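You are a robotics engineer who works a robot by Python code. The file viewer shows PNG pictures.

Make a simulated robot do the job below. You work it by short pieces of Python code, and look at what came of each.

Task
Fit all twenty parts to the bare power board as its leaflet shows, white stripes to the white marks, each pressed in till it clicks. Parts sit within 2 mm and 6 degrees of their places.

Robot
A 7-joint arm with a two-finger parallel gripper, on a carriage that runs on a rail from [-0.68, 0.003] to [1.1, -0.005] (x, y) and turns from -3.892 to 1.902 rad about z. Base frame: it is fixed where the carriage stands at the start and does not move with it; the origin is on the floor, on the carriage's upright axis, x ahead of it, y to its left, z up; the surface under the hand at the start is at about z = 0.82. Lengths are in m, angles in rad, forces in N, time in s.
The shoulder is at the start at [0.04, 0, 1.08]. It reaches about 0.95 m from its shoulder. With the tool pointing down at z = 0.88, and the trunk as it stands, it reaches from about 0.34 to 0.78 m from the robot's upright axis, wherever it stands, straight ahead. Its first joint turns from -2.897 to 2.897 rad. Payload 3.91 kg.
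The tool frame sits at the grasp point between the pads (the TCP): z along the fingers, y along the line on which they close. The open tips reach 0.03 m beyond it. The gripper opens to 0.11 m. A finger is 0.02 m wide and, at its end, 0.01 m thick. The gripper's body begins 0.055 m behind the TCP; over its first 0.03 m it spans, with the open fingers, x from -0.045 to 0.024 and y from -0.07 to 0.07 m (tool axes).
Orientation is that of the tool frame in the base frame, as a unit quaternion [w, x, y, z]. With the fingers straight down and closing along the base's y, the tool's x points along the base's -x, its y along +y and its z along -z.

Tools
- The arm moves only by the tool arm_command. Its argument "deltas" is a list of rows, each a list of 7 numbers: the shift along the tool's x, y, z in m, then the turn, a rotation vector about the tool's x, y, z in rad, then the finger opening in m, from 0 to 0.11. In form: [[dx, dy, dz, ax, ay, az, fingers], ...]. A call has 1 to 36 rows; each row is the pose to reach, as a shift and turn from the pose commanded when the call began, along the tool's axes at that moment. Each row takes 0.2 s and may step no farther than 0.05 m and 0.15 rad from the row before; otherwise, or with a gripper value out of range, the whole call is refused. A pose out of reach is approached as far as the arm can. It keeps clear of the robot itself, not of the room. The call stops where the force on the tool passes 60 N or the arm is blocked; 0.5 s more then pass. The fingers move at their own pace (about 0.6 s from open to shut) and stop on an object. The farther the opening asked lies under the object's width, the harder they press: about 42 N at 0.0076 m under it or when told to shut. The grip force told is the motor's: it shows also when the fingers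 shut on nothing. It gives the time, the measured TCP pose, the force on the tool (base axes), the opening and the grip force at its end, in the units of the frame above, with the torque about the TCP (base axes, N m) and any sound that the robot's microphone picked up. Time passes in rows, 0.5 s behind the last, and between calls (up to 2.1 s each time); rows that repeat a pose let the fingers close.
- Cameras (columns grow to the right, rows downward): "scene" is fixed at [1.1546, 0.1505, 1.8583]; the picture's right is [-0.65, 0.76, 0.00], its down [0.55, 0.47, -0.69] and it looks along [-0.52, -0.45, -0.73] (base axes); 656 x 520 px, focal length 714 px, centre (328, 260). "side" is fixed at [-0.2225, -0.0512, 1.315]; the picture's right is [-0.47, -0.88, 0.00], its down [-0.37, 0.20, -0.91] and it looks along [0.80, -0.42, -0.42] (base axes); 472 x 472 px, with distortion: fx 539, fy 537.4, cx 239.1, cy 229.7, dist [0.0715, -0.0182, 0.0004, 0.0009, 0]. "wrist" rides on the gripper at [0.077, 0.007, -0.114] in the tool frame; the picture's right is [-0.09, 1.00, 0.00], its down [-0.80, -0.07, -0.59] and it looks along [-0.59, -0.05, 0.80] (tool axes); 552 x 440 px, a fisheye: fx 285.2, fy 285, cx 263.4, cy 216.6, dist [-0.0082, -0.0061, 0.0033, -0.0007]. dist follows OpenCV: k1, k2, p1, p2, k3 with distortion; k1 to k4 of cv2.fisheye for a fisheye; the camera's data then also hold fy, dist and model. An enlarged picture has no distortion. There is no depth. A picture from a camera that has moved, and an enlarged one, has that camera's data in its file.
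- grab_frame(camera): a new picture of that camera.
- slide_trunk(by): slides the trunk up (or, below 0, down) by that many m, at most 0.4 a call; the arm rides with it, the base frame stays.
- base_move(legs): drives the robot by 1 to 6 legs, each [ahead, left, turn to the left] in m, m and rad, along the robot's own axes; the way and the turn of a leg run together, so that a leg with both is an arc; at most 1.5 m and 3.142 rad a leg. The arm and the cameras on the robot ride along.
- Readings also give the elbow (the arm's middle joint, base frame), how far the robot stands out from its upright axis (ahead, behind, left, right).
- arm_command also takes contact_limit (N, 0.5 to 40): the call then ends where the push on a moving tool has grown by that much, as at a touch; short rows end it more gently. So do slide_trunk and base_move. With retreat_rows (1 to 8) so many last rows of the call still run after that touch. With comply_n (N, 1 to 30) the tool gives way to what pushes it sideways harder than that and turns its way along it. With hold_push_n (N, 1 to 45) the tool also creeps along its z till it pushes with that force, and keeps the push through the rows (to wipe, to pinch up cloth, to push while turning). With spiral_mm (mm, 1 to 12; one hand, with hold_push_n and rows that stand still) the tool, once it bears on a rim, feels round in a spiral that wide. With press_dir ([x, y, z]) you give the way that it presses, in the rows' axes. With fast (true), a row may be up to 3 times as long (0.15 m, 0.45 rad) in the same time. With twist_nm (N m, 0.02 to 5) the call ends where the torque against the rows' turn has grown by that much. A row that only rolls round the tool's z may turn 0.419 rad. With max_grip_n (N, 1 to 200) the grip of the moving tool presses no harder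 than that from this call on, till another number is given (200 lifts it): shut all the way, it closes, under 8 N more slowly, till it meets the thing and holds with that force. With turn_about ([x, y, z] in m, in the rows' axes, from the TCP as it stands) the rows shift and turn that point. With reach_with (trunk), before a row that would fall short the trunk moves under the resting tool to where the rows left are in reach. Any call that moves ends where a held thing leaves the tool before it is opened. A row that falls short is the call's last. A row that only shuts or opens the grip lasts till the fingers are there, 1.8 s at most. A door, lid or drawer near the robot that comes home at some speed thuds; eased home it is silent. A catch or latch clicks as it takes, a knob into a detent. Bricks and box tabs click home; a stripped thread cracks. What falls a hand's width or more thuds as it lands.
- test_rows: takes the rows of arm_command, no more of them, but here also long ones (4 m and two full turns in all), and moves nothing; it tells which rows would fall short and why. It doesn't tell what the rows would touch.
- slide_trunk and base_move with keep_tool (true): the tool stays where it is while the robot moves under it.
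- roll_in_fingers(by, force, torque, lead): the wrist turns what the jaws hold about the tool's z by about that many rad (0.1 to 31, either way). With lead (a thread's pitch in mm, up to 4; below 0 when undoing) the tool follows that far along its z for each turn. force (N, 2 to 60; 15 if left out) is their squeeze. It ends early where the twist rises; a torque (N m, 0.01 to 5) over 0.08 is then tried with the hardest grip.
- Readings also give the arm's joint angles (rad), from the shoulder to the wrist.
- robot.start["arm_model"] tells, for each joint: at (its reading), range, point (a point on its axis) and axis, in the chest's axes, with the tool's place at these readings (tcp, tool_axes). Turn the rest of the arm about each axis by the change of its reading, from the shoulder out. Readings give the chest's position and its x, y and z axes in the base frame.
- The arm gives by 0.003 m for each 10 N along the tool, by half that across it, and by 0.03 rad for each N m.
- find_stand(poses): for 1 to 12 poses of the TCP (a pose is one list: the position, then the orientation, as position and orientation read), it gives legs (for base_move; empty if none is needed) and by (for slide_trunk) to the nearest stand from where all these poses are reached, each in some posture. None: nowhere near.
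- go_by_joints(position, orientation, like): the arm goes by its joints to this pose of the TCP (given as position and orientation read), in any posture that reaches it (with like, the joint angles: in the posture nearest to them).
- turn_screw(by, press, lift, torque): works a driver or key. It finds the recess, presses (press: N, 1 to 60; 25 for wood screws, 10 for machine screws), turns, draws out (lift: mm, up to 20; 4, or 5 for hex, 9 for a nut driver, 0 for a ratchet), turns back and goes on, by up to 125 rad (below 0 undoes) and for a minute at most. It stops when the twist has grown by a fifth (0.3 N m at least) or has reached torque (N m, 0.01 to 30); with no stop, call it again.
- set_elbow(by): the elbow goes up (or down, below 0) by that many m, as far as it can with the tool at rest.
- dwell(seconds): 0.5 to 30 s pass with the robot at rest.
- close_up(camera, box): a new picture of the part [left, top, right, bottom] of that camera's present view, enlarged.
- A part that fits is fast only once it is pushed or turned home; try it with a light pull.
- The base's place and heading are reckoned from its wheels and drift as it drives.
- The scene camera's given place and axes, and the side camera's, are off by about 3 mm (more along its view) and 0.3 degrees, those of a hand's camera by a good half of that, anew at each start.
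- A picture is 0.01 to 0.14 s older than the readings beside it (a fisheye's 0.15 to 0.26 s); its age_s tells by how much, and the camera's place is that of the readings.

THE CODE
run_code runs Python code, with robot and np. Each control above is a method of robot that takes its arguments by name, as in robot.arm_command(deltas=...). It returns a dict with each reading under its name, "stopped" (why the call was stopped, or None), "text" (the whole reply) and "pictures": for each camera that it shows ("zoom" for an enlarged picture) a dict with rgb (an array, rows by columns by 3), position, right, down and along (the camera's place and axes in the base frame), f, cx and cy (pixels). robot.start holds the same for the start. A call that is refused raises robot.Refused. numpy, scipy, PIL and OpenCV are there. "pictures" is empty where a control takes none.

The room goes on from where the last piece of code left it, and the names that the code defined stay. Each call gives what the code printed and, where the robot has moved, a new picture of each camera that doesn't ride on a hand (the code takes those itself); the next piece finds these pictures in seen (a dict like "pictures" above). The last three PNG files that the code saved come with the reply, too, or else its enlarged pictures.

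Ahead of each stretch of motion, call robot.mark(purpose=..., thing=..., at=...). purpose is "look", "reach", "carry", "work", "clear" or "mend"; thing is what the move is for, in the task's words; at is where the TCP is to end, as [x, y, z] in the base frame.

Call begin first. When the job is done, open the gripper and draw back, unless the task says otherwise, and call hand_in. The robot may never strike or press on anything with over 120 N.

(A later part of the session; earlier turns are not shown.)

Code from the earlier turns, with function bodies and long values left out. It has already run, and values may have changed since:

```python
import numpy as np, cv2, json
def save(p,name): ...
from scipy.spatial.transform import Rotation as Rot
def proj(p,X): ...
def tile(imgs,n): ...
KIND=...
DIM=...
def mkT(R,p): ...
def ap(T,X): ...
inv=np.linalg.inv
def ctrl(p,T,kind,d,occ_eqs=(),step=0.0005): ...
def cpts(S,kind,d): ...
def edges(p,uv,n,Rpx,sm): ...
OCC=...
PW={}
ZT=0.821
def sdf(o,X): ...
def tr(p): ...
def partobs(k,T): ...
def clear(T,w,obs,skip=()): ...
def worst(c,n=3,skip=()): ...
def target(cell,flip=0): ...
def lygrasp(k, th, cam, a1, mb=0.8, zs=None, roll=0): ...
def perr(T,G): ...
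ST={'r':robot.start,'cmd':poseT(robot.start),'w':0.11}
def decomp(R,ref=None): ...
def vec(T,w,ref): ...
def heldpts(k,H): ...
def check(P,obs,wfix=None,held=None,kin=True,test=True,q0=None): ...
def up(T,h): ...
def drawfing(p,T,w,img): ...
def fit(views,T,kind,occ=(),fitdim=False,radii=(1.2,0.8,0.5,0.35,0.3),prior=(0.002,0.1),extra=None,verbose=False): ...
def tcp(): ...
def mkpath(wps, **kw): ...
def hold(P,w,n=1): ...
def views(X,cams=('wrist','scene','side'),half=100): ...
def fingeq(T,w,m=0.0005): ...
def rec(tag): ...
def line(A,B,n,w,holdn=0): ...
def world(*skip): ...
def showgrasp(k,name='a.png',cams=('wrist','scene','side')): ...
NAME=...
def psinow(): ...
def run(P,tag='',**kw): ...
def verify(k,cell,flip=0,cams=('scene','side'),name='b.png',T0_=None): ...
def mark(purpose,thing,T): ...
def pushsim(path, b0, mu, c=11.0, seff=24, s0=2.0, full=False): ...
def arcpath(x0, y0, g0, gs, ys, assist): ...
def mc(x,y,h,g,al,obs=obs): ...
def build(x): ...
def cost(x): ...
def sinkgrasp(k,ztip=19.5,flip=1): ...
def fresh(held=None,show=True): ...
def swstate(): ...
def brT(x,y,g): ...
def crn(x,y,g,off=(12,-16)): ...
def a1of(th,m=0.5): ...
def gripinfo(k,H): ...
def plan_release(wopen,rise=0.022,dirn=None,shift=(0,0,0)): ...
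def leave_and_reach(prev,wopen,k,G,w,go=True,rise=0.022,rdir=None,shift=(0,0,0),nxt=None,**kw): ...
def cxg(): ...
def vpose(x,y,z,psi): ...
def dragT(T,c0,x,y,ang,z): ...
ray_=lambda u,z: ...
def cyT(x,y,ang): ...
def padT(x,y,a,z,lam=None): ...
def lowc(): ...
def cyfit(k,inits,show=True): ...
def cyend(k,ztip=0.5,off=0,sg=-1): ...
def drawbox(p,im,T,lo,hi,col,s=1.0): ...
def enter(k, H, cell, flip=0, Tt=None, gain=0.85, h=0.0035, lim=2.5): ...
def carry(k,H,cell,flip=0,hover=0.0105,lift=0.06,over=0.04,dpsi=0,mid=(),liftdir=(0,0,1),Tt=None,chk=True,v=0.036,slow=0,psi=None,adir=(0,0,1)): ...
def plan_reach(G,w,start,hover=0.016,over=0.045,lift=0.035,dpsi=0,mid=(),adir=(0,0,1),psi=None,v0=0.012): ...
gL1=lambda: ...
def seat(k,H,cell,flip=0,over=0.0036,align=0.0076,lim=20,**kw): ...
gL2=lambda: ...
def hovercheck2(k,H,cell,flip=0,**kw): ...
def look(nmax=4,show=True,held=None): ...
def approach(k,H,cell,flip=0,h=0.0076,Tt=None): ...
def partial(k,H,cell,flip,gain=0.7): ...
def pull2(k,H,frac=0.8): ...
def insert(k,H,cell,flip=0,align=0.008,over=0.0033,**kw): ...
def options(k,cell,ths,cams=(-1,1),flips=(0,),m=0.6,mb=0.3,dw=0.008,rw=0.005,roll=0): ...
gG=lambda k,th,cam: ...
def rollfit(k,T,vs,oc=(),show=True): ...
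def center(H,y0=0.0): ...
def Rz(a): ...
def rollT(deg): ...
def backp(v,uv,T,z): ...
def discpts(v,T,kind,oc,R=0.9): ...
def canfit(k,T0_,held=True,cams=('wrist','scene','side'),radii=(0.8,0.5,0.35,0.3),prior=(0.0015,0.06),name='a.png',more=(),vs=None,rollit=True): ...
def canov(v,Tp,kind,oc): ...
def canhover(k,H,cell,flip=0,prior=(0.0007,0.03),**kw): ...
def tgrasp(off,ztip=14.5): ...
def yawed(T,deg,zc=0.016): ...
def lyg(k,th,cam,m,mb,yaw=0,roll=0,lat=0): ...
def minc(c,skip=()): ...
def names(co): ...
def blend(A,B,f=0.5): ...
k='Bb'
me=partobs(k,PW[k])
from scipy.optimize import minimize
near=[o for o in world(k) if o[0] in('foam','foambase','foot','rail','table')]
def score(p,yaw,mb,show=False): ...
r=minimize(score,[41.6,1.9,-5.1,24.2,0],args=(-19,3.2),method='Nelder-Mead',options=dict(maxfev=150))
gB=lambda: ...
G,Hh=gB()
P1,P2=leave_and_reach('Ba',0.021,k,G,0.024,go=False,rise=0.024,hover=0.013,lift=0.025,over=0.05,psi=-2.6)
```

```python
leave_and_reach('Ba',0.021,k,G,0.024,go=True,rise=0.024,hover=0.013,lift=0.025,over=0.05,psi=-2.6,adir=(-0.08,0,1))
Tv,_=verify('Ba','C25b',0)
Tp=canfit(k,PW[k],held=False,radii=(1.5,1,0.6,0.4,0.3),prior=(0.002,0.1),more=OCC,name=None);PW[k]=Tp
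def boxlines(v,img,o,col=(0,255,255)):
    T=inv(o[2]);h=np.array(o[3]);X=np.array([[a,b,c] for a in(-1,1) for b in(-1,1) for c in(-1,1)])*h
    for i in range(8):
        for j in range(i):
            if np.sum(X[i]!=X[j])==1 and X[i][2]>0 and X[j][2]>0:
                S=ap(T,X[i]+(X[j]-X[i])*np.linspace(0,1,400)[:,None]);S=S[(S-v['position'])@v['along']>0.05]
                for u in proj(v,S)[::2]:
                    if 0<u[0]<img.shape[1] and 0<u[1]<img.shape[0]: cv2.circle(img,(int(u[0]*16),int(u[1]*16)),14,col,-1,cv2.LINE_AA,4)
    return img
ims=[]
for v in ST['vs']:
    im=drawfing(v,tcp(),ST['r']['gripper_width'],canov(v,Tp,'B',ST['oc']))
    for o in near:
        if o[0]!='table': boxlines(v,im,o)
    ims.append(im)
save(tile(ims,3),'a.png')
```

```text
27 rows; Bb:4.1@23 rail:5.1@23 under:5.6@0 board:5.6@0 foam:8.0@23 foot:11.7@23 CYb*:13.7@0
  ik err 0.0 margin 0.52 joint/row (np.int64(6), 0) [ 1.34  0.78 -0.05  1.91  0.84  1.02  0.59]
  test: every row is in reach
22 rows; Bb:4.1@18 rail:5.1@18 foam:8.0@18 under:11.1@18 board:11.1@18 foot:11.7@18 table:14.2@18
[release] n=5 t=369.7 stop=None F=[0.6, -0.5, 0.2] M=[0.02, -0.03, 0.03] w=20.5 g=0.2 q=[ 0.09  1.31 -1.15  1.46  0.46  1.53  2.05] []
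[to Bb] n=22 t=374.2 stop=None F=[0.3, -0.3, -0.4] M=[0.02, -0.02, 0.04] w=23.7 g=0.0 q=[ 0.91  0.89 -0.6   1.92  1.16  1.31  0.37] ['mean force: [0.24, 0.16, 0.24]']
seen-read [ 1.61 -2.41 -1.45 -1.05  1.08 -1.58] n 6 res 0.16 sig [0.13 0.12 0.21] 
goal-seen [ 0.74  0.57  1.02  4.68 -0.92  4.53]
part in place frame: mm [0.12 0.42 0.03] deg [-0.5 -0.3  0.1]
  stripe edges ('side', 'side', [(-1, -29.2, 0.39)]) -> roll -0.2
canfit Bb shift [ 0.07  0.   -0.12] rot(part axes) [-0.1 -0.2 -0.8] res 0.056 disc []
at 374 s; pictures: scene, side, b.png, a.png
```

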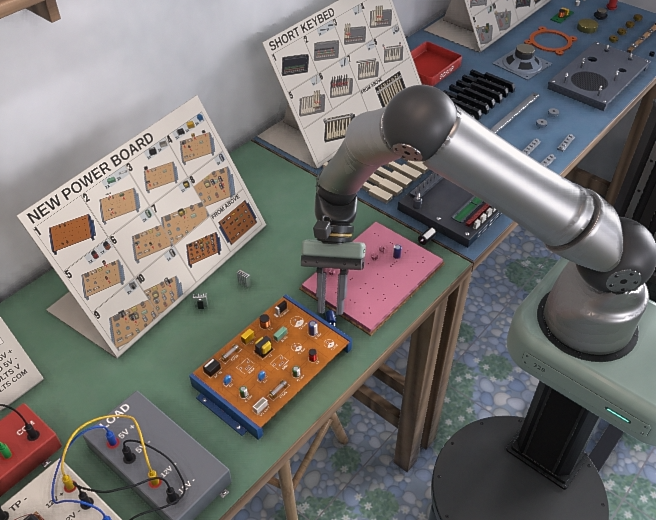

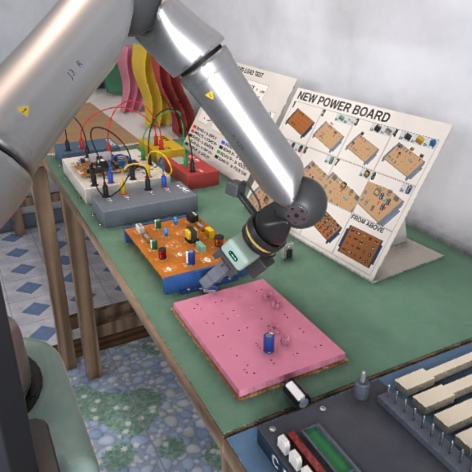

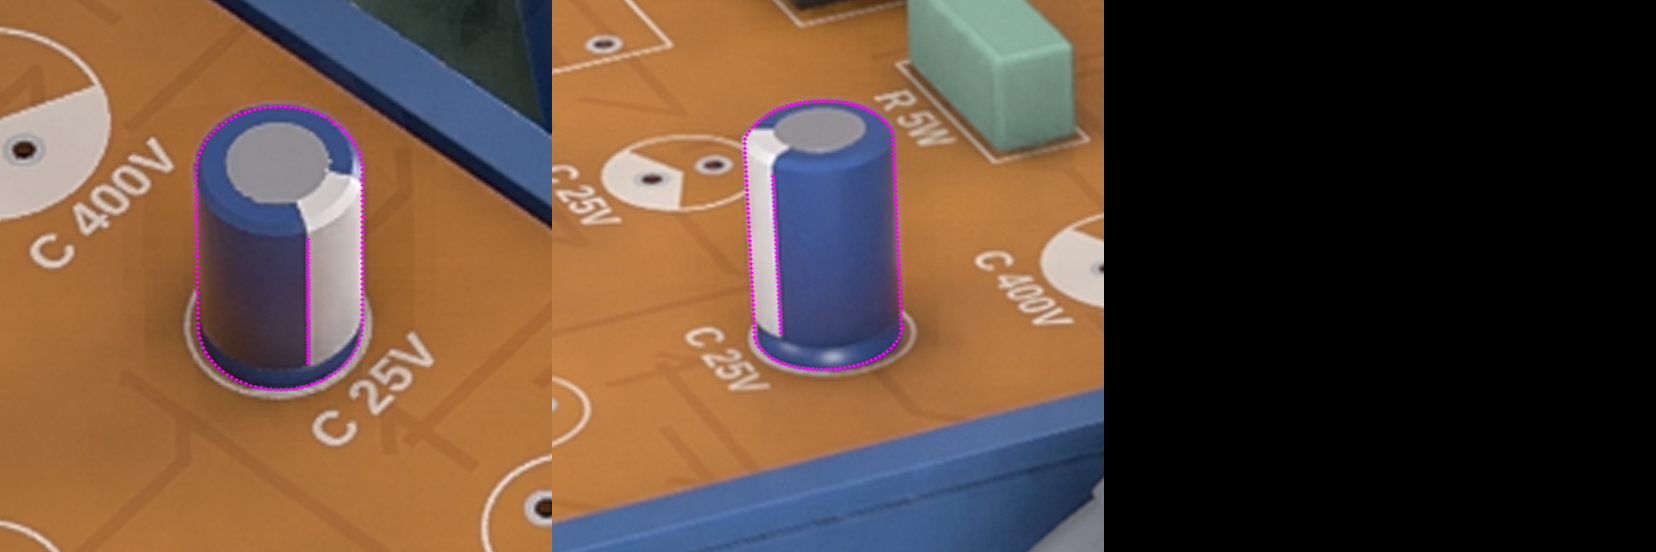

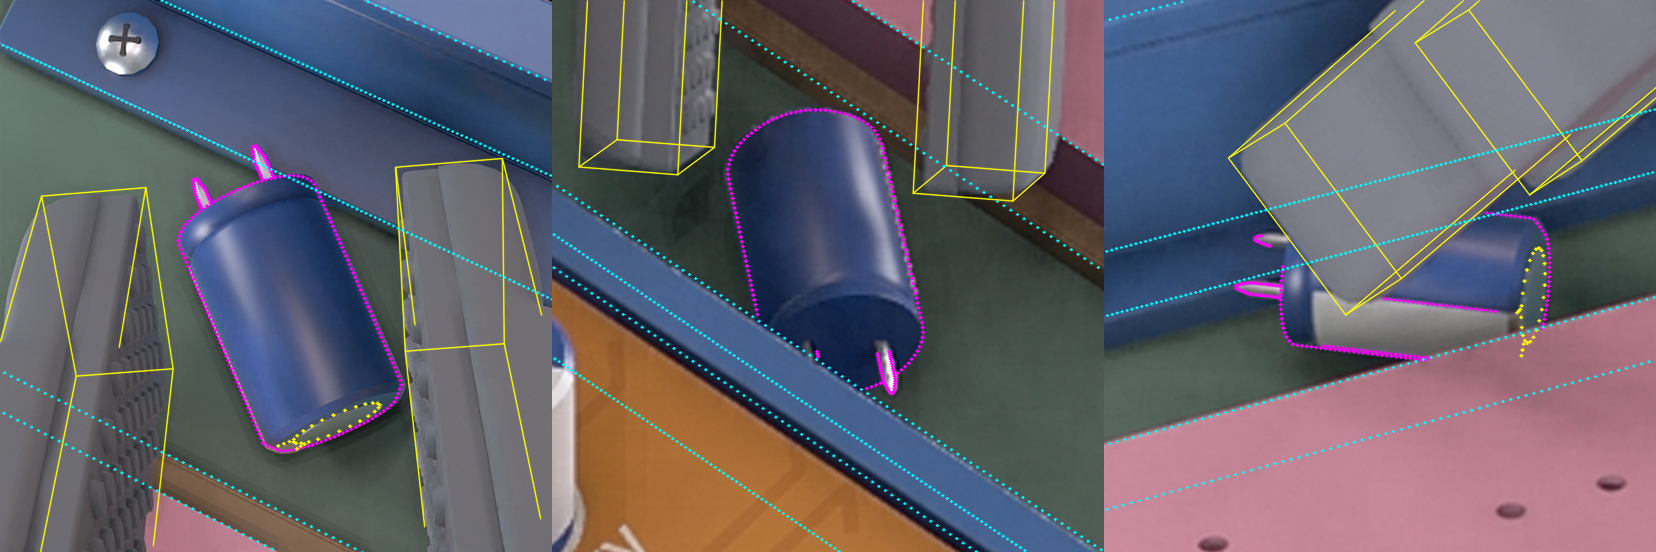

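```python
G,Hh=gB();e=(ST['goal']-tcp())[:3,3];Gc=tr(-0.3*e)@G;w=ST['w']
P=hold(mkpath([dict(T=up(Gc,0.008),r=0.002,v=0.004),dict(T=Gc,v=0.003)],v0=0.002,vend=0.001),w,2);check(P,world(),kin=False,test=False)
mark('reach',NAME['B'],G);r=run(P,'down Bb',contact_limit=6);look();print('off',(perr(G,tcp())[:3]*1000).round(2),worst(clear(tcp(),w,world()),6));showgrasp(k)
```

```text
6 rows; table:0.9@3 foam:1.1@3 Bb:1.4@3 foot:1.4@3 foambase:3.8@3 rail:4.2@1 under:11.5@0
[down Bb] n=6 t=375.6 stop=None F=[-1.0, -0.5, -0.4] M=[-0.03, 0.0, -0.01] w=23.7 g=0.0 q=[ 0.91  0.91 -0.59  1.92  1.18  1.3   0.36] ['mean force: [0.16, -0.02, -0.05]']
seen-read [-0.64 -3.42 -1.17 -0.31  0.71 -1.08] n 6 res 0.11 sig [0.11 0.11 0.2 ] 
goal-seen [-0.69 -0.85 -1.25  4.76  0.25  4.17]
off [0.47 0.68 0.94] ['Bb:1.5', 'foot:1.9', 'table:2.2', 'foam:2.2', 'rail:3.5', 'foambase:5.1']
at 376 s; pictures: scene, side, a.png
```

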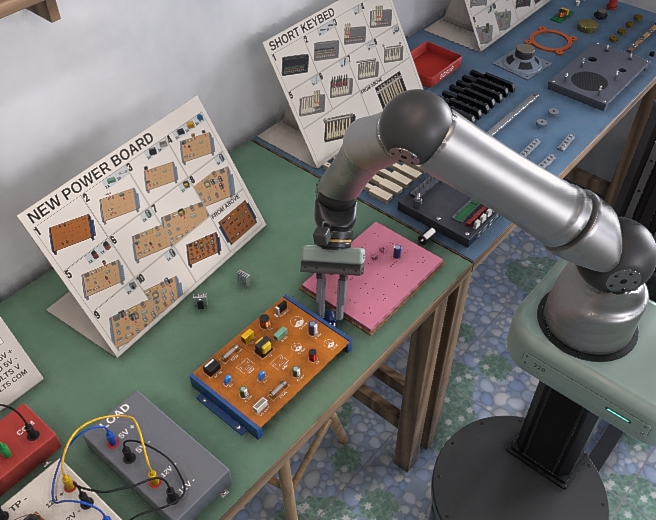

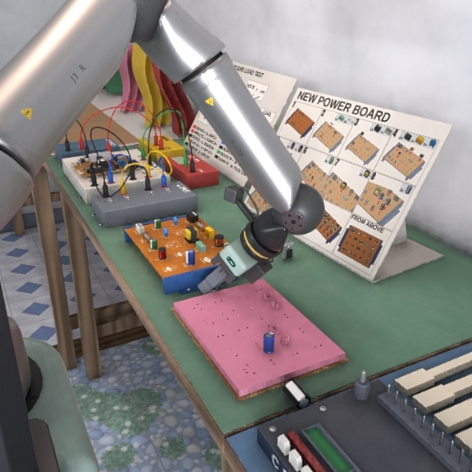

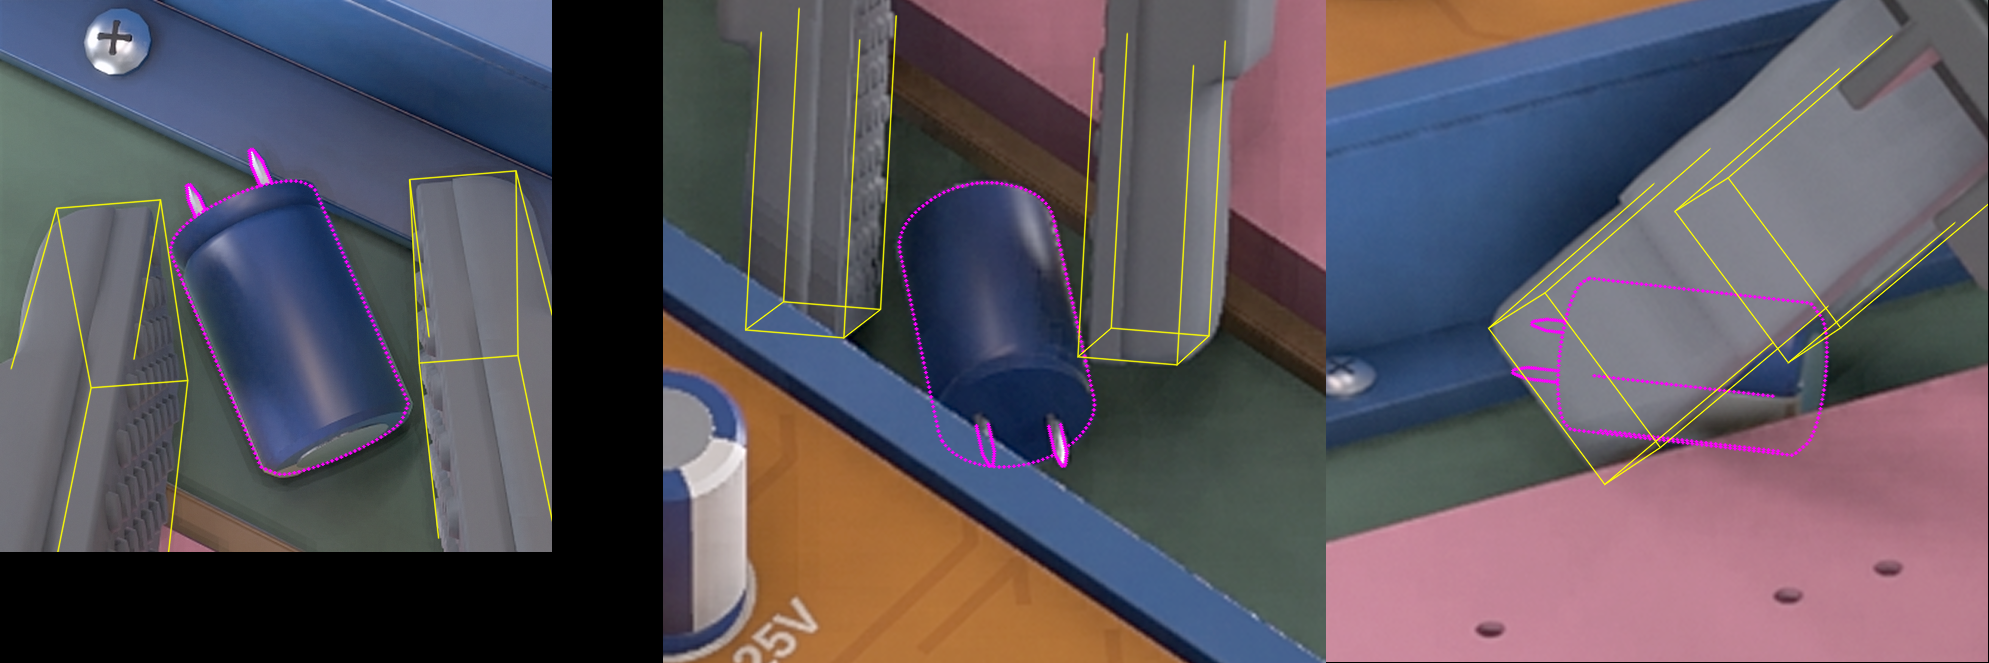

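```python
T=tcp();G2=tr((-0.0005,-0.0004,-0.0015))@T;print(worst(clear(G2,w,world(k)),4))
P=hold(line(T,G2,1,w),0.0,1);mark('reach',NAME['B'],G2);r=run(P,'grip Bb',max_grip_n=28);Tk=PW[k];PW[k]=None
look(held=(k,Hh));rec('grip Bb')
Tp=canfit(k,tcp()@center(Hh),held=False,radii=(3,2.5,2,1.5,1,0.6,0.4,0.3),prior=(0.002,0.1),more=OCC);H=inv(tcp())@Tp;gripinfo(k,H);print(H.round(4))
Gp=target('C25c')@inv(H);print(Gp[:3,2].round(2),decomp(Gp[:3,:3]),worst(clear(Gp,0.015,world()),5),worst(clear(Gp,0.020,world()),5))
```

```text
['table:0.7', 'foam:0.9', 'foot:1.2', 'foambase:3.7']
[grip Bb] n=2 t=376.5 stop=None F=[-0.3, 0.0, 0.4] M=[-0.03, 0.01, -0.02] w=14.7 g=28.2 q=[ 0.91  0.92 -0.59  1.91  1.17  1.3   0.36] []
seen-read [ 0.03 -0.85 -2.38  0.59  1.77 -2.31] n 6 res 0.18 sig [0.11 0.11 0.21] 
goal-seen [-0.58 -0.2   0.9  -0.78 -0.15 -6.87]
  stripe edges ('wrist', 'side', [(-1, -59.6, 0.17)]) -> roll -30.6
  stripe edges ('side', 'top', [(-1, -38.7, 0.47)]) -> roll -9.7
canfit Bb shift [-3.05 -1.81  2.63] rot(part axes) [-0.7  3.2 -0.6] res 0.058 disc []
finger tip corners in part frame [[5.9, -1.9, -1.2], [-7.8, 1.7, 12.9]] hand axis [-0.67  0.22 -0.71]
[[ 0.6848 -0.1786 -0.7065  0.0048]
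 [-0.2783 -0.9601 -0.027  -0.0002]
 [-0.6735  0.2151 -0.7072  0.0335]
 [ 0.      0.      0.      1.    ]]
[-0.67  0.22 -0.71] [0.2425 0.7469 2.8658] ['under:-1.1', 'board:-1.0', 'L2:4.9', 'Ba:6.2', 'Ga*:16.0'] ['under:-1.0', 'board:-1.0', 'Ba:4.4', 'L2:4.9', 'rail:15.9']
at 377 s; pictures: scene, side, a.png
```

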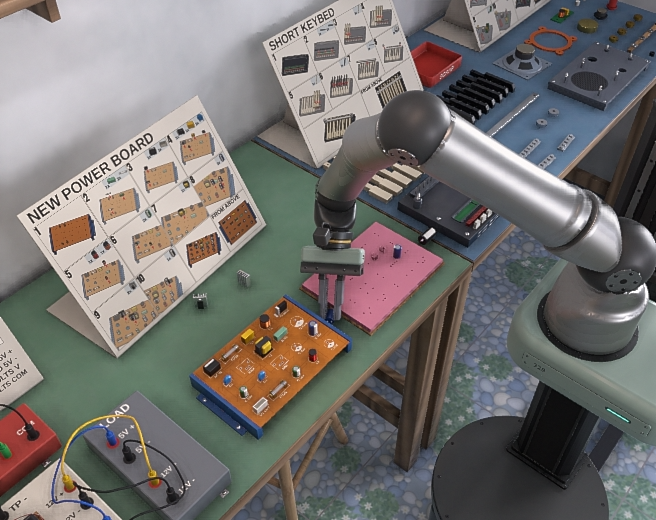

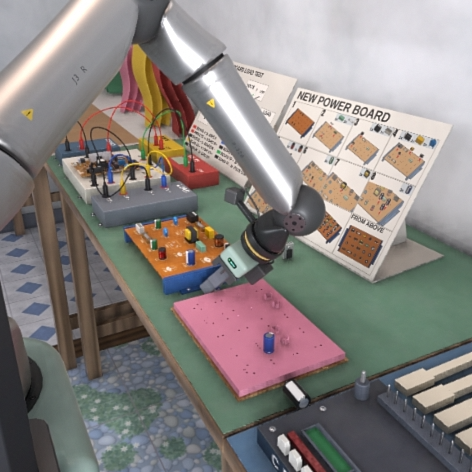

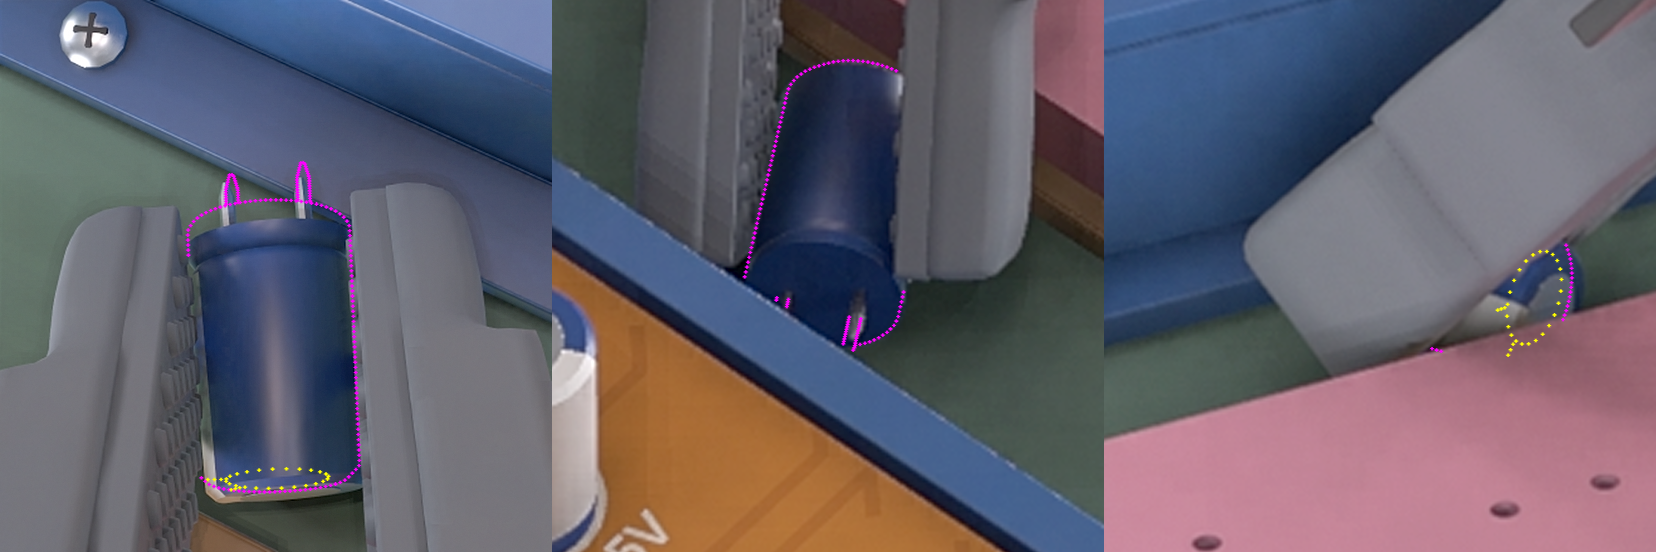

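```python
look(held=(k,H));vsB=views(ap(tcp()@H,(0,0,0.012)));oc=fingeq(tcp(),ST['r']['gripper_width']+0.001,0.0006)+OCC
T=tcp();cands=[]
def edgescore(vs,Tc,kind,oc):
    s=[]
    for p in vs:
        S=ctrl(p,Tc,kind,np.array(DIM[kind],float),oc)
        if len(S)==0: continue
        pxm=p['f']/((Tc[:3,3]-p['position'])@p['along'])/1000;uv=proj(p,ap(Tc,cpts(S,kind,np.array(DIM[kind],float))));off,w=edges(p,uv,S[:,4:6],0.3*pxm,round(max(0.6,0.08*pxm),1));s.append(w*np.exp(-(off/pxm/0.2)**2))
    return np.concatenate(s).mean()
mid_=lambda Tc:ap(inv(T)@Tc,np.array([[0,0,0],[0,0,0.025]]))[:,1]/0.0002
for dz in(0.001,0.0025):
  for tilt in(0,8,16):
    for ro in(0,-10):
        T0s=T@center(H)@tr((0,0,dz))@mkT(Rot.from_rotvec(inv(H)[:3,1]*np.radians(-tilt)).as_matrix(),(0,0,0))@rollT(ro)
        Tc,d,e=fit(vsB,T0s,'B',oc,radii=(1.5,1,0.6,0.4,0.3),prior=(0.004,0.3),extra=mid_);cands.append((edgescore(vsB,Tc,'B',oc),Tc));print(dz,tilt,ro,round(cands[-1][0],3),(Tc[:3,3]*1000).round(1),Tc[:3,2].round(2),Tc[:3,1].round(2))
Tp=max(cands,key=lambda t:t[0])[1];H=inv(T)@Tp;gripinfo(k,H);save(tile([canov(v,Tp,'B',oc) for v in vsB],3),'a.png')
```

```text
seen-read [ 0.06 -0.84 -2.41  0.87  1.8  -2.34] n 12 res 0.11 sig [0.09 0.09 0.17] 
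goal-seen [-0.61 -0.21  0.94 -1.05 -0.18 -6.84]
0.001 0 0 0.644 [ 517.5 -378.8  829.3] [-0.85 -0.53 -0.02] [-0.53  0.84  0.12]
0.001 0 -10 0.644 [ 517.5 -378.8  829.3] [-0.85 -0.53 -0.02] [-0.53  0.84  0.13]
0.001 8 0 0.476 [ 517.9 -378.7  828.1] [-0.82 -0.53  0.2 ] [-0.55  0.84 -0.05]
0.001 8 -10 0.496 [ 517.9 -378.7  828.2] [-0.83 -0.53  0.19] [-0.51  0.85  0.15]
0.001 16 0 0.445 [ 517.3 -379.2  828.7] [-0.77 -0.51  0.37] [-0.54  0.84  0.03]
0.001 16 -10 0.445 [ 517.6 -378.9  828.3] [-0.79 -0.53  0.31] [-0.51  0.85  0.15]
0.0025 0 0 0.49 [ 517.  -379.3  828.9] [-0.84 -0.53  0.1 ] [-0.54  0.84 -0.05]
0.0025 0 -10 0.515 [ 517.1 -379.1  828.3] [-0.84 -0.53  0.09] [-0.52  0.84  0.14]
0.0025 8 0 0.456 [ 516.9 -379.4  828.7] [-0.83 -0.53  0.18] [-0.55  0.83 -0.07]
0.0025 8 -10 0.496 [ 516.7 -379.3  828.9] [-0.83 -0.54  0.13] [-0.51  0.84  0.18]
0.0025 16 0 0.425 [ 516.7 -379.6  828.8] [-0.79 -0.51  0.34] [-0.52  0.85  0.09]
0.0025 16 -10 0.413 [ 516.7 -379.5  828.3] [-0.78 -0.53  0.33] [-0.51  0.85  0.15]
finger tip corners in part frame [[6.7, -0.1, -2.8], [-6.4, -0.3, 12.4]] hand axis [-0.75 -0.05 -0.65]
at 377 s; pictures: a.png
```

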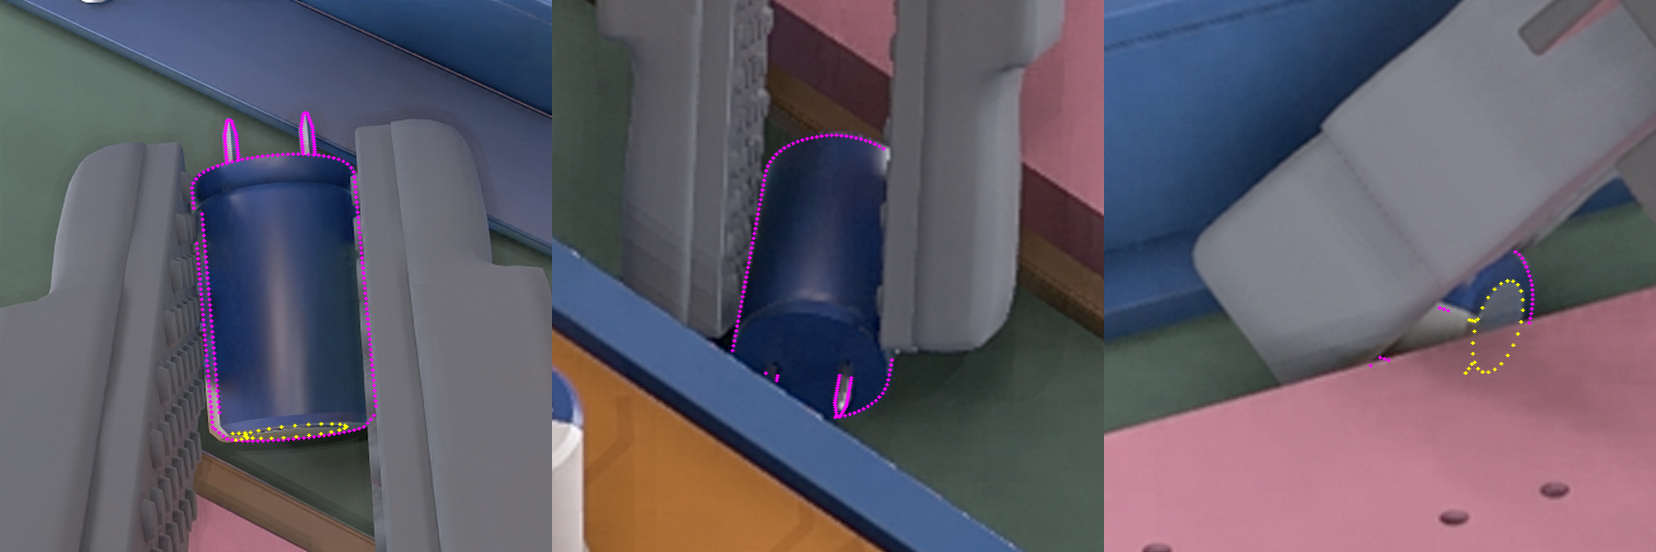

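```python
best=[]
for yaw in(-12,-18,-24):
  for dx in(0,0.0015,0.003):
    Tn=tr((dx,0,0))@yawed(Tp,yaw,0.012);Ta=Tn@inv(H);PW[k]=Tn;G=lygrasp(k,44,-1,a1of(44,4),1.3);PW[k]=None
    hp=ap(Ta,heldpts(k,H));ch=min(sdf(o,hp).min() for o in near if o[0]!='table')
    print(yaw,dx,'turned',worst(clear(Ta,0.0195,near),2),'can',round(ch*1000,1),'new',worst(clear(G,0.0195,near),3),'place',worst(clear(target('C25c')@inv(Tn)@G,0.021,world(k)),3))
```

```text
-12 0 turned ['table:-0.1', 'foot:3.4'] can 2.8 new ['foam:-1.7', 'foambase:1.3', 'table:1.3'] place ['under:3.9', 'board:3.9', 'Ba:8.0']
-12 0.0015 turned ['table:-0.1', 'foot:2.4'] can 1.3 new ['foam:-0.9', 'table:1.3', 'foambase:2.2'] place ['under:3.9', 'board:3.9', 'Ba:8.0']
-12 0.003 turned ['table:-0.1', 'foot:1.3'] can -0.2 new ['foam:-0.4', 'table:1.3', 'foambase:3.3'] place ['under:3.9', 'board:3.9', 'Ba:8.0']
-18 0 turned ['table:-0.1', 'foot:4.6'] can 2.9 new ['foam:-0.8', 'table:1.3', 'foambase:2.4'] place ['under:3.9', 'board:3.9', 'Ba:8.0']
-18 0.0015 turned ['table:-0.1', 'foot:3.7'] can 1.6 new ['foam:-0.4', 'table:1.3', 'foambase:3.5'] place ['under:3.9', 'board:3.9', 'Ba:8.0']
-18 0.003 turned ['table:-0.1', 'foot:2.6'] can 0.1 new ['foam:0.7', 'table:1.3', 'foambase:4.6'] place ['under:3.9', 'board:3.9', 'Ba:8.0']
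-24 0 turned ['table:-0.1', 'foot:6.0'] can 3.0 new ['foam:-0.1', 'table:1.3', 'foambase:3.8'] place ['under:3.9', 'board:3.9', 'Ba:8.0']
-24 0.0015 turned ['table:-0.1', 'foot:5.0'] can 1.9 new ['foam:0.7', 'table:1.3', 'foambase:4.9'] place ['under:3.9', 'board:3.9', 'Ba:8.0']
-24 0.003 turned ['table:-0.1', 'foot:4.0'] can 0.4 new ['table:1.3', 'foam:1.9', 'foambase:6.0'] place ['under:3.9', 'board:3.9', 'Ba:8.0']
at 377 s; pictures: none, as the robot has not moved
```

```python
for yaw in(-26,-32,-38):
  for dx in(0.001,0.002):
   for th,m in((42,3),(44,3)):
    Tn=tr((dx,0,0))@yawed(Tp,yaw,0.012);Ta=Tn@inv(H);PW[k]=Tn;G=lygrasp(k,th,-1,a1of(th,m),1.5);PW[k]=None
    hp=ap(Ta,heldpts(k,H));ch=min(sdf(o,hp).min() for o in near if o[0]!='table')
    print(yaw,dx,th,'turned',worst(clear(Ta,0.0195,near),2),'can',round(ch*1000,1),'new',worst(clear(G,0.0195,world(k)),3),'place',worst(clear(target('C25c')@inv(Tn)@G,0.021,world(k)),4,skip=('board','under')),'psi %.2f'%decomp(G[:3,:3],-3)[2])
```

```text
-26 0.001 42 turned ['table:-0.1', 'foot:5.8'] can 2.6 new ['table:1.5', 'foam:1.9', 'foambase:5.8'] place ['L2:6.6', 'Ba:8.0', 'DC*:11.0', 'board*:22.5'] psi -3.03
-26 0.001 44 turned ['table:-0.1', 'foot:5.8'] can 2.6 new ['table:1.5', 'foam:1.6', 'foambase:5.9'] place ['L2:7.5', 'Ba:8.0', 'DC*:16.6', 'rail:22.8'] psi -3.03
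-26 0.002 42 turned ['table:-0.1', 'foot:5.2'] can 1.6 new ['table:1.5', 'foam:2.7', 'foambase:6.5'] place ['L2:6.6', 'Ba:8.0', 'DC*:11.0', 'board*:22.5'] psi -3.03
-26 0.002 44 turned ['table:-0.1', 'foot:5.2'] can 1.6 new ['table:1.5', 'foam:2.4', 'foambase:6.6'] place ['L2:7.5', 'Ba:8.0', 'DC*:16.6', 'rail:22.8'] psi -3.03
-32 0.001 42 turned ['table:-0.1', 'foam:6.5'] can 3.0 new ['table:1.5', 'foam:3.5', 'foambase:7.4'] place ['L2:6.6', 'Ba:8.0', 'DC*:11.0', 'board*:22.5'] psi -3.14
-32 0.001 44 turned ['table:-0.1', 'foam:6.5'] can 3.0 new ['table:1.5', 'foam:3.1', 'foambase:7.4'] place ['L2:7.5', 'Ba:8.0', 'DC*:16.6', 'rail:22.8'] psi -3.14
-32 0.002 42 turned ['table:-0.1', 'foot:6.6'] can 2.1 new ['table:1.5', 'foam:4.2', 'foambase:8.1'] place ['L2:6.6', 'Ba:8.0', 'DC*:11.0', 'board*:22.5'] psi -3.14
-32 0.002 44 turned ['table:-0.1', 'foot:6.6'] can 2.1 new ['table:1.5', 'foam:3.9', 'foambase:8.1'] place ['L2:7.5', 'Ba:8.0', 'DC*:16.6', 'rail:22.8'] psi -3.14
-38 0.001 42 turned ['table:-0.1', 'foam:4.9'] can 2.7 new ['table:1.5', 'foam:2.1', 'foambase:6.0'] place ['L2:6.6', 'Ba:8.0', 'DC*:11.0', 'board*:22.5'] psi -3.24
-38 0.001 44 turned ['table:-0.1', 'foam:4.9'] can 2.7 new ['table:1.5', 'foam:1.9', 'foambase:6.1'] place ['L2:7.5', 'Ba:8.0', 'DC*:16.6', 'rail:22.8'] psi -3.24
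-38 0.002 42 turned ['table:-0.1', 'foam:5.6'] can 1.7 new ['table:1.5', 'foam:3.0', 'foambase:6.8'] place ['L2:6.6', 'Ba:8.0', 'DC*:11.0', 'board*:22.5'] psi -3.24
-38 0.002 44 turned ['table:-0.1', 'foam:5.6'] can 1.7 new ['table:1.5', 'foam:2.6', 'foambase:6.8'] place ['L2:7.5', 'Ba:8.0', 'DC*:16.6', 'rail:22.8'] psi -3.24
at 377 s; pictures: none, as the robot has not moved
```

```python
ST['purpose']='mend'
Tn=tr((0.0015,0,0.0005))@yawed(Tp,-32,0.012);Ta=Tn@inv(H);Tm=tr((0.0005,0,0.002))@yawed(Tp,-14,0.012)@inv(H)
P=mkpath([dict(T=Tm,r=0.001),dict(T=Ta)],v0=0.002,vend=0.001);P=hold(P,ST['w'],3);print(P[:,:6].round(3));check(P,world(),wfix=0.0147,held=(k,H))
mark('mend',NAME['B'],Ta);r=run(P,'turn Bb');look(held=(k,H))
Tq=canfit(k,tcp()@H,radii=(0.7,0.5,0.4,0.3),prior=(0.001,0.04),more=OCC);print(Tq.round(4));gripinfo(k,inv(tcp())@Tq)
```

```text
[[ 0.511 -0.384  0.833  0.421 -0.601 -2.656]
 [ 0.511 -0.384  0.834  0.386 -0.62  -2.711]
 [ 0.511 -0.384  0.834  0.33  -0.652 -2.799]
 [ 0.512 -0.385  0.835  0.264 -0.684 -2.898]
 [ 0.512 -0.385  0.834  0.194 -0.7   -2.997]
 [ 0.512 -0.385  0.834  0.134 -0.714 -3.081]
 [ 0.513 -0.385  0.834  0.091 -0.724 -3.141]
 [ 0.513 -0.386  0.834  0.065 -0.731 -3.178]
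 [ 0.513 -0.386  0.834  0.055 -0.733 -3.193]
 [ 0.513 -0.386  0.834  0.055 -0.733 -3.193]
 [ 0.513 -0.386  0.834  0.055 -0.733 -3.193]
 [ 0.513 -0.386  0.834  0.055 -0.733 -3.193]]
12 rows; held-table:0.1@0 table:0.3@0 foot:2.3@0 held-foot:2.5@5 foam:2.8@0 held-foambase:3.0@0 foambase:5.7@0
  ik err 0.0 margin 0.39 joint/row (np.int64(4), 8) [ 1.16  0.74 -0.28  2.18  1.49  0.92  0.46]
  test: every row is in reach
[turn Bb] n=12 t=379.0 stop=None F=[0.1, -0.3, -0.8] M=[-0.03, -0.01, -0.03] w=14.7 g=27.7 q=[ 0.92  0.82 -0.56  2.18  1.58  1.12  0.46] ['mean force: [0.02, 0.04, -0.11]']
seen-read [ 0.47 -1.19 -1.49  0.16  0.96 -1.3 ] n 6 res 0.08 sig [0.09 0.11 0.21] 
goal-seen [ 0.23  0.55 -0.29 -5.33  2.5   3.3 ]
  stripe edges ('wrist', 'side', [(-1, -28.5, 0.37)]) -> roll 0.5
  stripe edges ('side', 'top', [(-1, -32.9, 0.4)]) -> roll -3.9
canfit Bb shift [-0.05 -0.05  0.25] rot(part axes) [-0.5 -0.5 -1.4] res 0.027 disc [('side', 16, np.float64(0.631))]
[[-0.031   0.0047 -0.9995  0.5207]
 [-0.1535  0.9881  0.0094 -0.3858]
 [ 0.9877  0.1537 -0.0299  0.8304]
 [ 0.      0.      0.      1.    ]]
finger tip corners in part frame [[6.5, 0.1, -2.9], [-6.5, -0.5, 12.4]] hand axis [-0.76 -0.06 -0.65]
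at 379 s; pictures: scene, side, a.png
```

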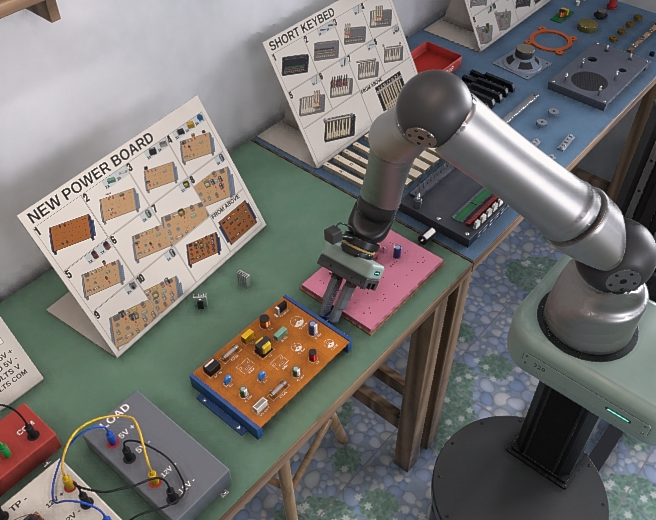

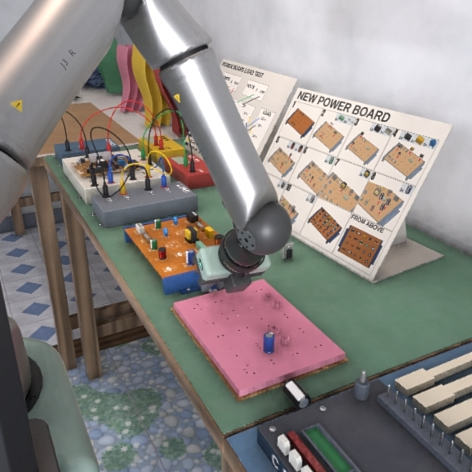

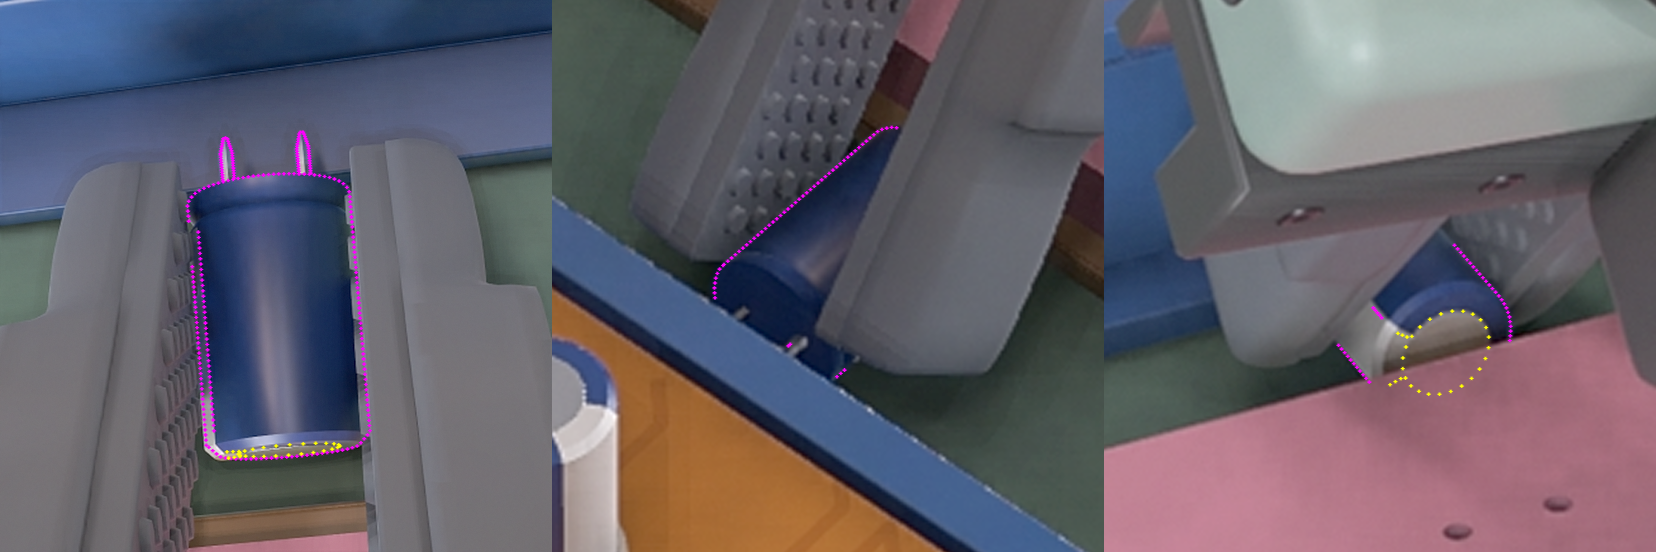

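```python
Tf=Tq.copy();Tf[2,3]=ZT+0.00795;PW[k]=Tf;G=lygrasp(k,43,-1,a1of(43,3.3),1.5);T=tcp();T1a=up(T,-0.0005);w=0.0205
print(worst(clear(T1a,w,near),3),worst(clear(G,w,world(k)),3))
P=np.vstack([vec(T1a,ST['w'],psinow()),vec(T1a,w,psinow()),vec(T1a,w,psinow()),line(T1a,G,3,w)]);P=hold(P,w,1);P=hold(P,0.0,1);print(P.round(4))
mark('mend',NAME['B'],G);r=run(P,'regrip Bb',max_grip_n=26);Tk=PW[k];PW[k]=None
look(held=(k,inv(tcp())@Tk));rec('grip Bb')
Tp=canfit(k,tcp()@center(inv(tcp())@Tk),radii=(1.5,1,0.6,0.4,0.3),prior=(0.002,0.08),more=OCC);H=inv(tcp())@Tp;gripinfo(k,H);print(H.round(4))
Gp=target('C25c')@inv(H);print(Gp[:3,2].round(2),decomp(Gp[:3,:3]),worst(clear(Gp,0.015,world()),5),worst(clear(Gp,0.020,world()),5));ST['purpose']=None
```

```text
['table:0.1', 'foam:6.7', 'foot:7.2'] ['table:1.5', 'foam:3.3', 'foambase:7.4']
[[ 0.5126 -0.3862  0.8334  0.0565 -0.7359 -3.1981  0.    ]
 [ 0.5126 -0.3862  0.8334  0.0565 -0.7359 -3.1981  0.0205]
 [ 0.5126 -0.3862  0.8334  0.0565 -0.7359 -3.1981  0.0205]
 [ 0.5106 -0.386   0.8332  0.0353 -0.7407 -3.1824  0.0205]
 [ 0.5086 -0.3858  0.8331  0.0141 -0.7456 -3.1667  0.0205]
 [ 0.5066 -0.3856  0.833  -0.0071 -0.7505 -3.151   0.0205]
 [ 0.5066 -0.3856  0.833  -0.0071 -0.7505 -3.151   0.0205]
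 [ 0.5066 -0.3856  0.833  -0.0071 -0.7505 -3.151   0.    ]]
[regrip Bb] n=8 t=381.2 stop=None F=[-0.2, -0.6, -0.2] M=[0.0, 0.04, -0.01] w=14.7 g=24.6 q=[ 0.93  0.81 -0.56  2.22  1.65  1.11  0.31] ['mean force: [-0.02, 0.15, -0.1]']
seen-read [-0.2  -0.94 -0.87 -0.79  0.7   1.43] n 6 res 0.14 sig [0.1  0.12 0.22] 
goal-seen [ 0.59  0.79  0.4  -1.34 -3.95 -3.33]
  stripe edges ('wrist', 'side', [(-1, -28.2, 0.42)]) -> roll 0.8
canfit Bb shift [0.58 0.25 1.02] rot(part axes) [0.5 0.6 0.7] res 0.035 disc []
finger tip corners in part frame [[5.7, 0.6, 4.4], [-7.4, -1.1, 19.4]] hand axis [-0.74 -0.11 -0.66]
[[ 0.6583  0.0862 -0.7478  0.0095]
 [ 0.1408 -0.99    0.0099 -0.0003]
 [-0.7395 -0.1118 -0.6638  0.0372]
 [ 0.      0.      0.      1.    ]]
[-0.74 -0.11 -0.66] [-0.1222  0.836  -3.0096] ['under:4.2', 'board:4.2', 'L2:8.1', 'Ba:10.8', 'DC*:15.5'] ['under:4.2', 'board:4.2', 'Ba:8.3', 'L2:8.5', 'DC*:15.5']
at 381 s; pictures: scene, side, a.png
```

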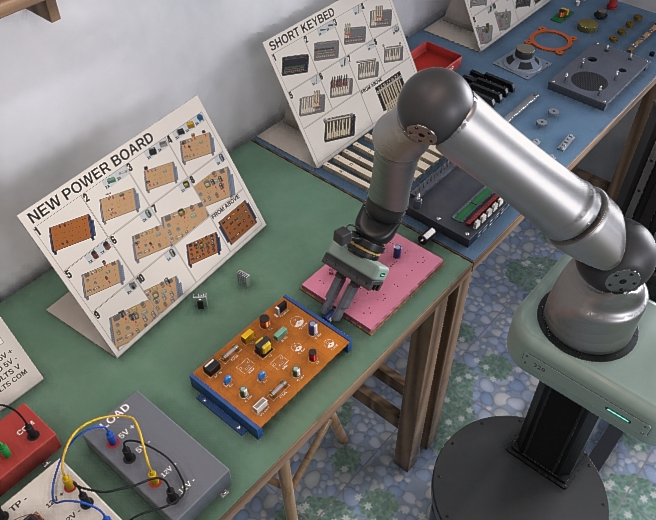

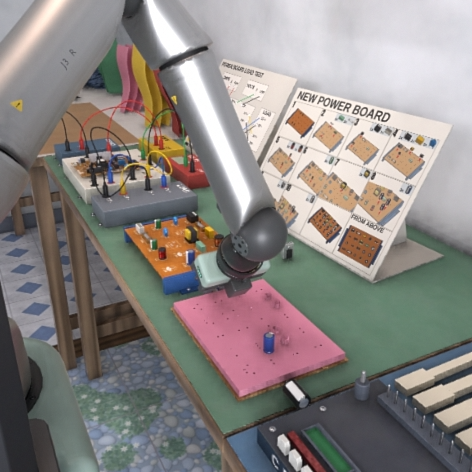

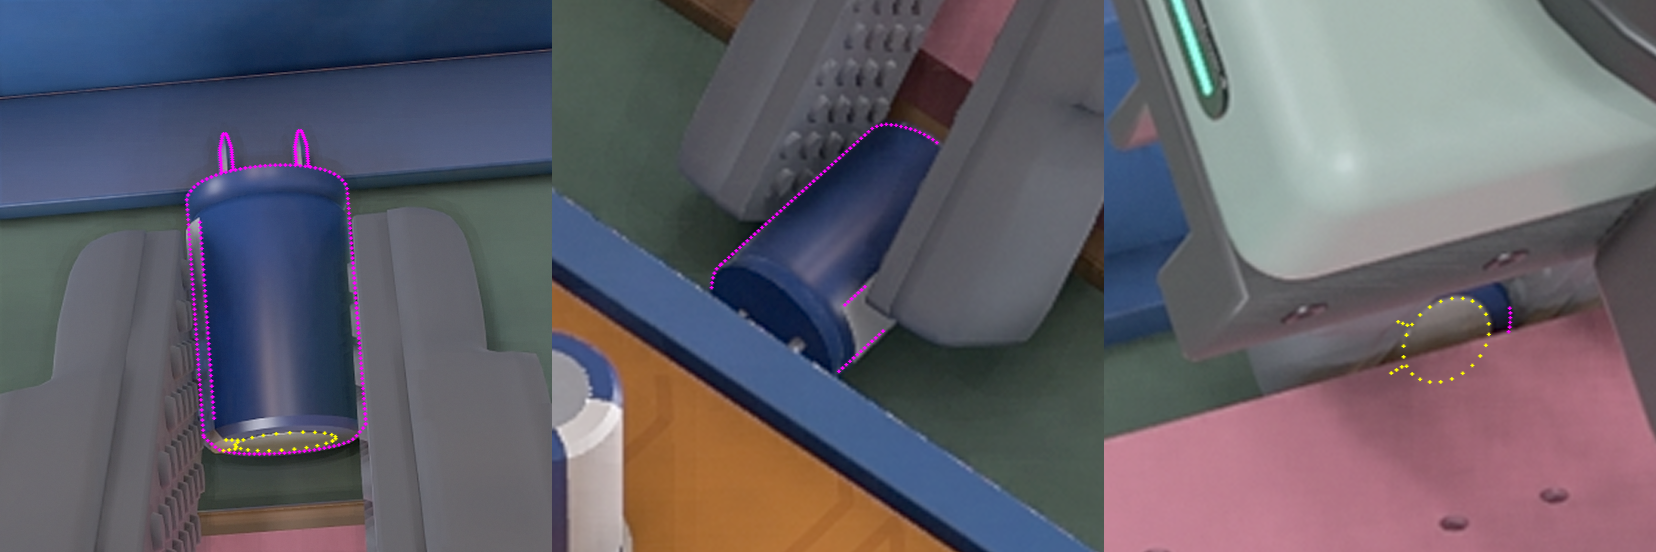

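```python
P,Gp=carry(k,H,'C25c',0,lift=0.08,over=0.035,psi=-3.0,liftdir=(-0.04,0,1))
print(P[:,:6].round(3)[::2])
```

```text
24 rows; held-under:4.5@20 held-board:4.5@20 held-foot:5.9@0 foam:8.1@0 held-foambase:8.5@0 held-rail:8.7@0 held-table:9.0@0
  ik err 0.0 margin 0.32 joint/row (np.int64(4), 3) [ 0.1   1.01 -0.72  1.69 -0.03  1.2   2.29]
  test: every row is in reach
[[ 0.506 -0.386  0.841 -0.003 -0.747 -3.148]
 [ 0.504 -0.386  0.891 -0.005 -0.729 -3.147]
 [ 0.514 -0.379  0.912 -0.022 -0.501 -3.127]
 [ 0.524 -0.371  0.912 -0.04  -0.263 -3.106]
 [ 0.535 -0.363  0.912 -0.058 -0.025 -3.085]
 [ 0.545 -0.356  0.912 -0.076  0.213 -3.064]
 [ 0.556 -0.348  0.912 -0.093  0.452 -3.043]
 [ 0.566 -0.341  0.912 -0.111  0.686 -3.023]
 [ 0.573 -0.336  0.9   -0.122  0.835 -3.01 ]
 [ 0.573 -0.336  0.88  -0.122  0.836 -3.01 ]
 [ 0.573 -0.336  0.877 -0.122  0.836 -3.01 ]
 [ 0.573 -0.336  0.877 -0.122  0.836 -3.01 ]]
at 381 s; pictures: scene, side
```

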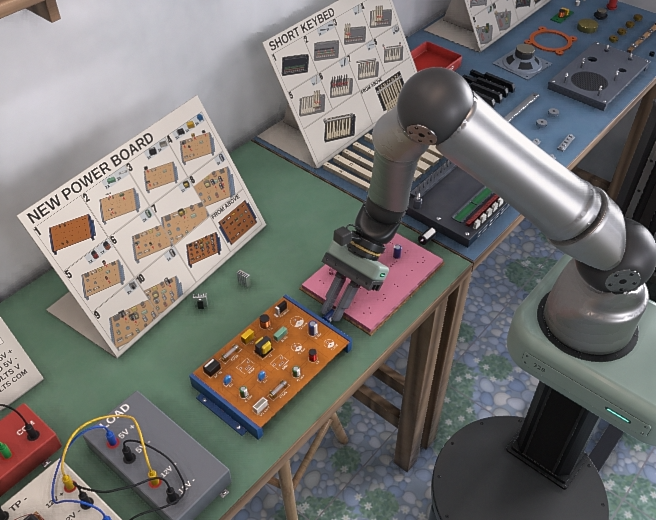

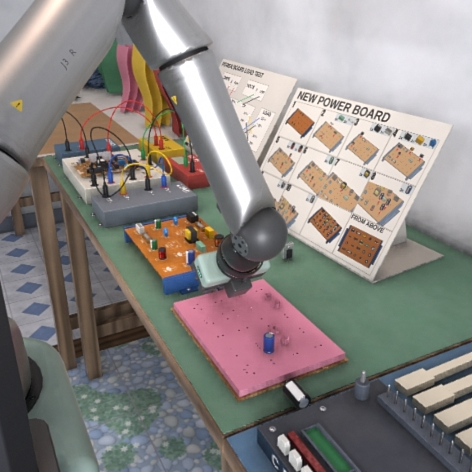

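```python
mark('carry',NAME[KIND[k]],Gp);r=run(P,'carry Bb')
H1=canhover(k,H,'C25c');gripinfo(k,H1)
```

```text
[carry Bb] n=24 t=386.1 stop=None F=[-0.5, -0.6, 0.2] M=[0.0, 0.02, 0.03] w=14.6 g=24.5 q=[-0.12  1.23 -1.1   1.7   0.35  1.25  1.96] ['mean force: [0.1, 0.12, -0.01]']
seen-read [-0.43 -1.58 -1.4   0.26  1.12  2.34] n 10 res 0.12 sig [0.07 0.11 0.23] 
goal-seen [ 0.43 -0.38 -1.4   7.86  3.78 -0.87]
part in place frame: mm [-0.31  0.11 11.84] deg [-0.4 -0.2  0. ]
  stripe edges ('scene', 'top', [(1, 33.5, 0.37)]) -> roll 4.5
  stripe edges ('side', 'top', [(-1, -34.1, 0.22), (1, 30.8, 0.33)]) -> roll -1.7
  stripe edges ('side', 'side', [(1, 29.8, 0.39)]) -> roll 0.8
canfit Bb shift [-0.51 -0.17  0.07] rot(part axes) [-0.5  1.7 -6.8] res 0.064 disc [('scene', 26, np.float64(0.65)), ('side', 34, np.float64(0.652))]
part in place frame: mm [-0.82 -0.06 11.91] deg [-0.9  1.4 -6.7]
pin tips off holes [array([-1.41, -0.12,  5.98]), array([-0.54, -0.17,  5.85])]
finger tip corners in part frame [[6.0, 1.5, 4.5], [-7.3, -1.9, 19.1]] hand axis [-0.7  -0.19 -0.69]
at 386 s; pictures: scene, side, a.png
```

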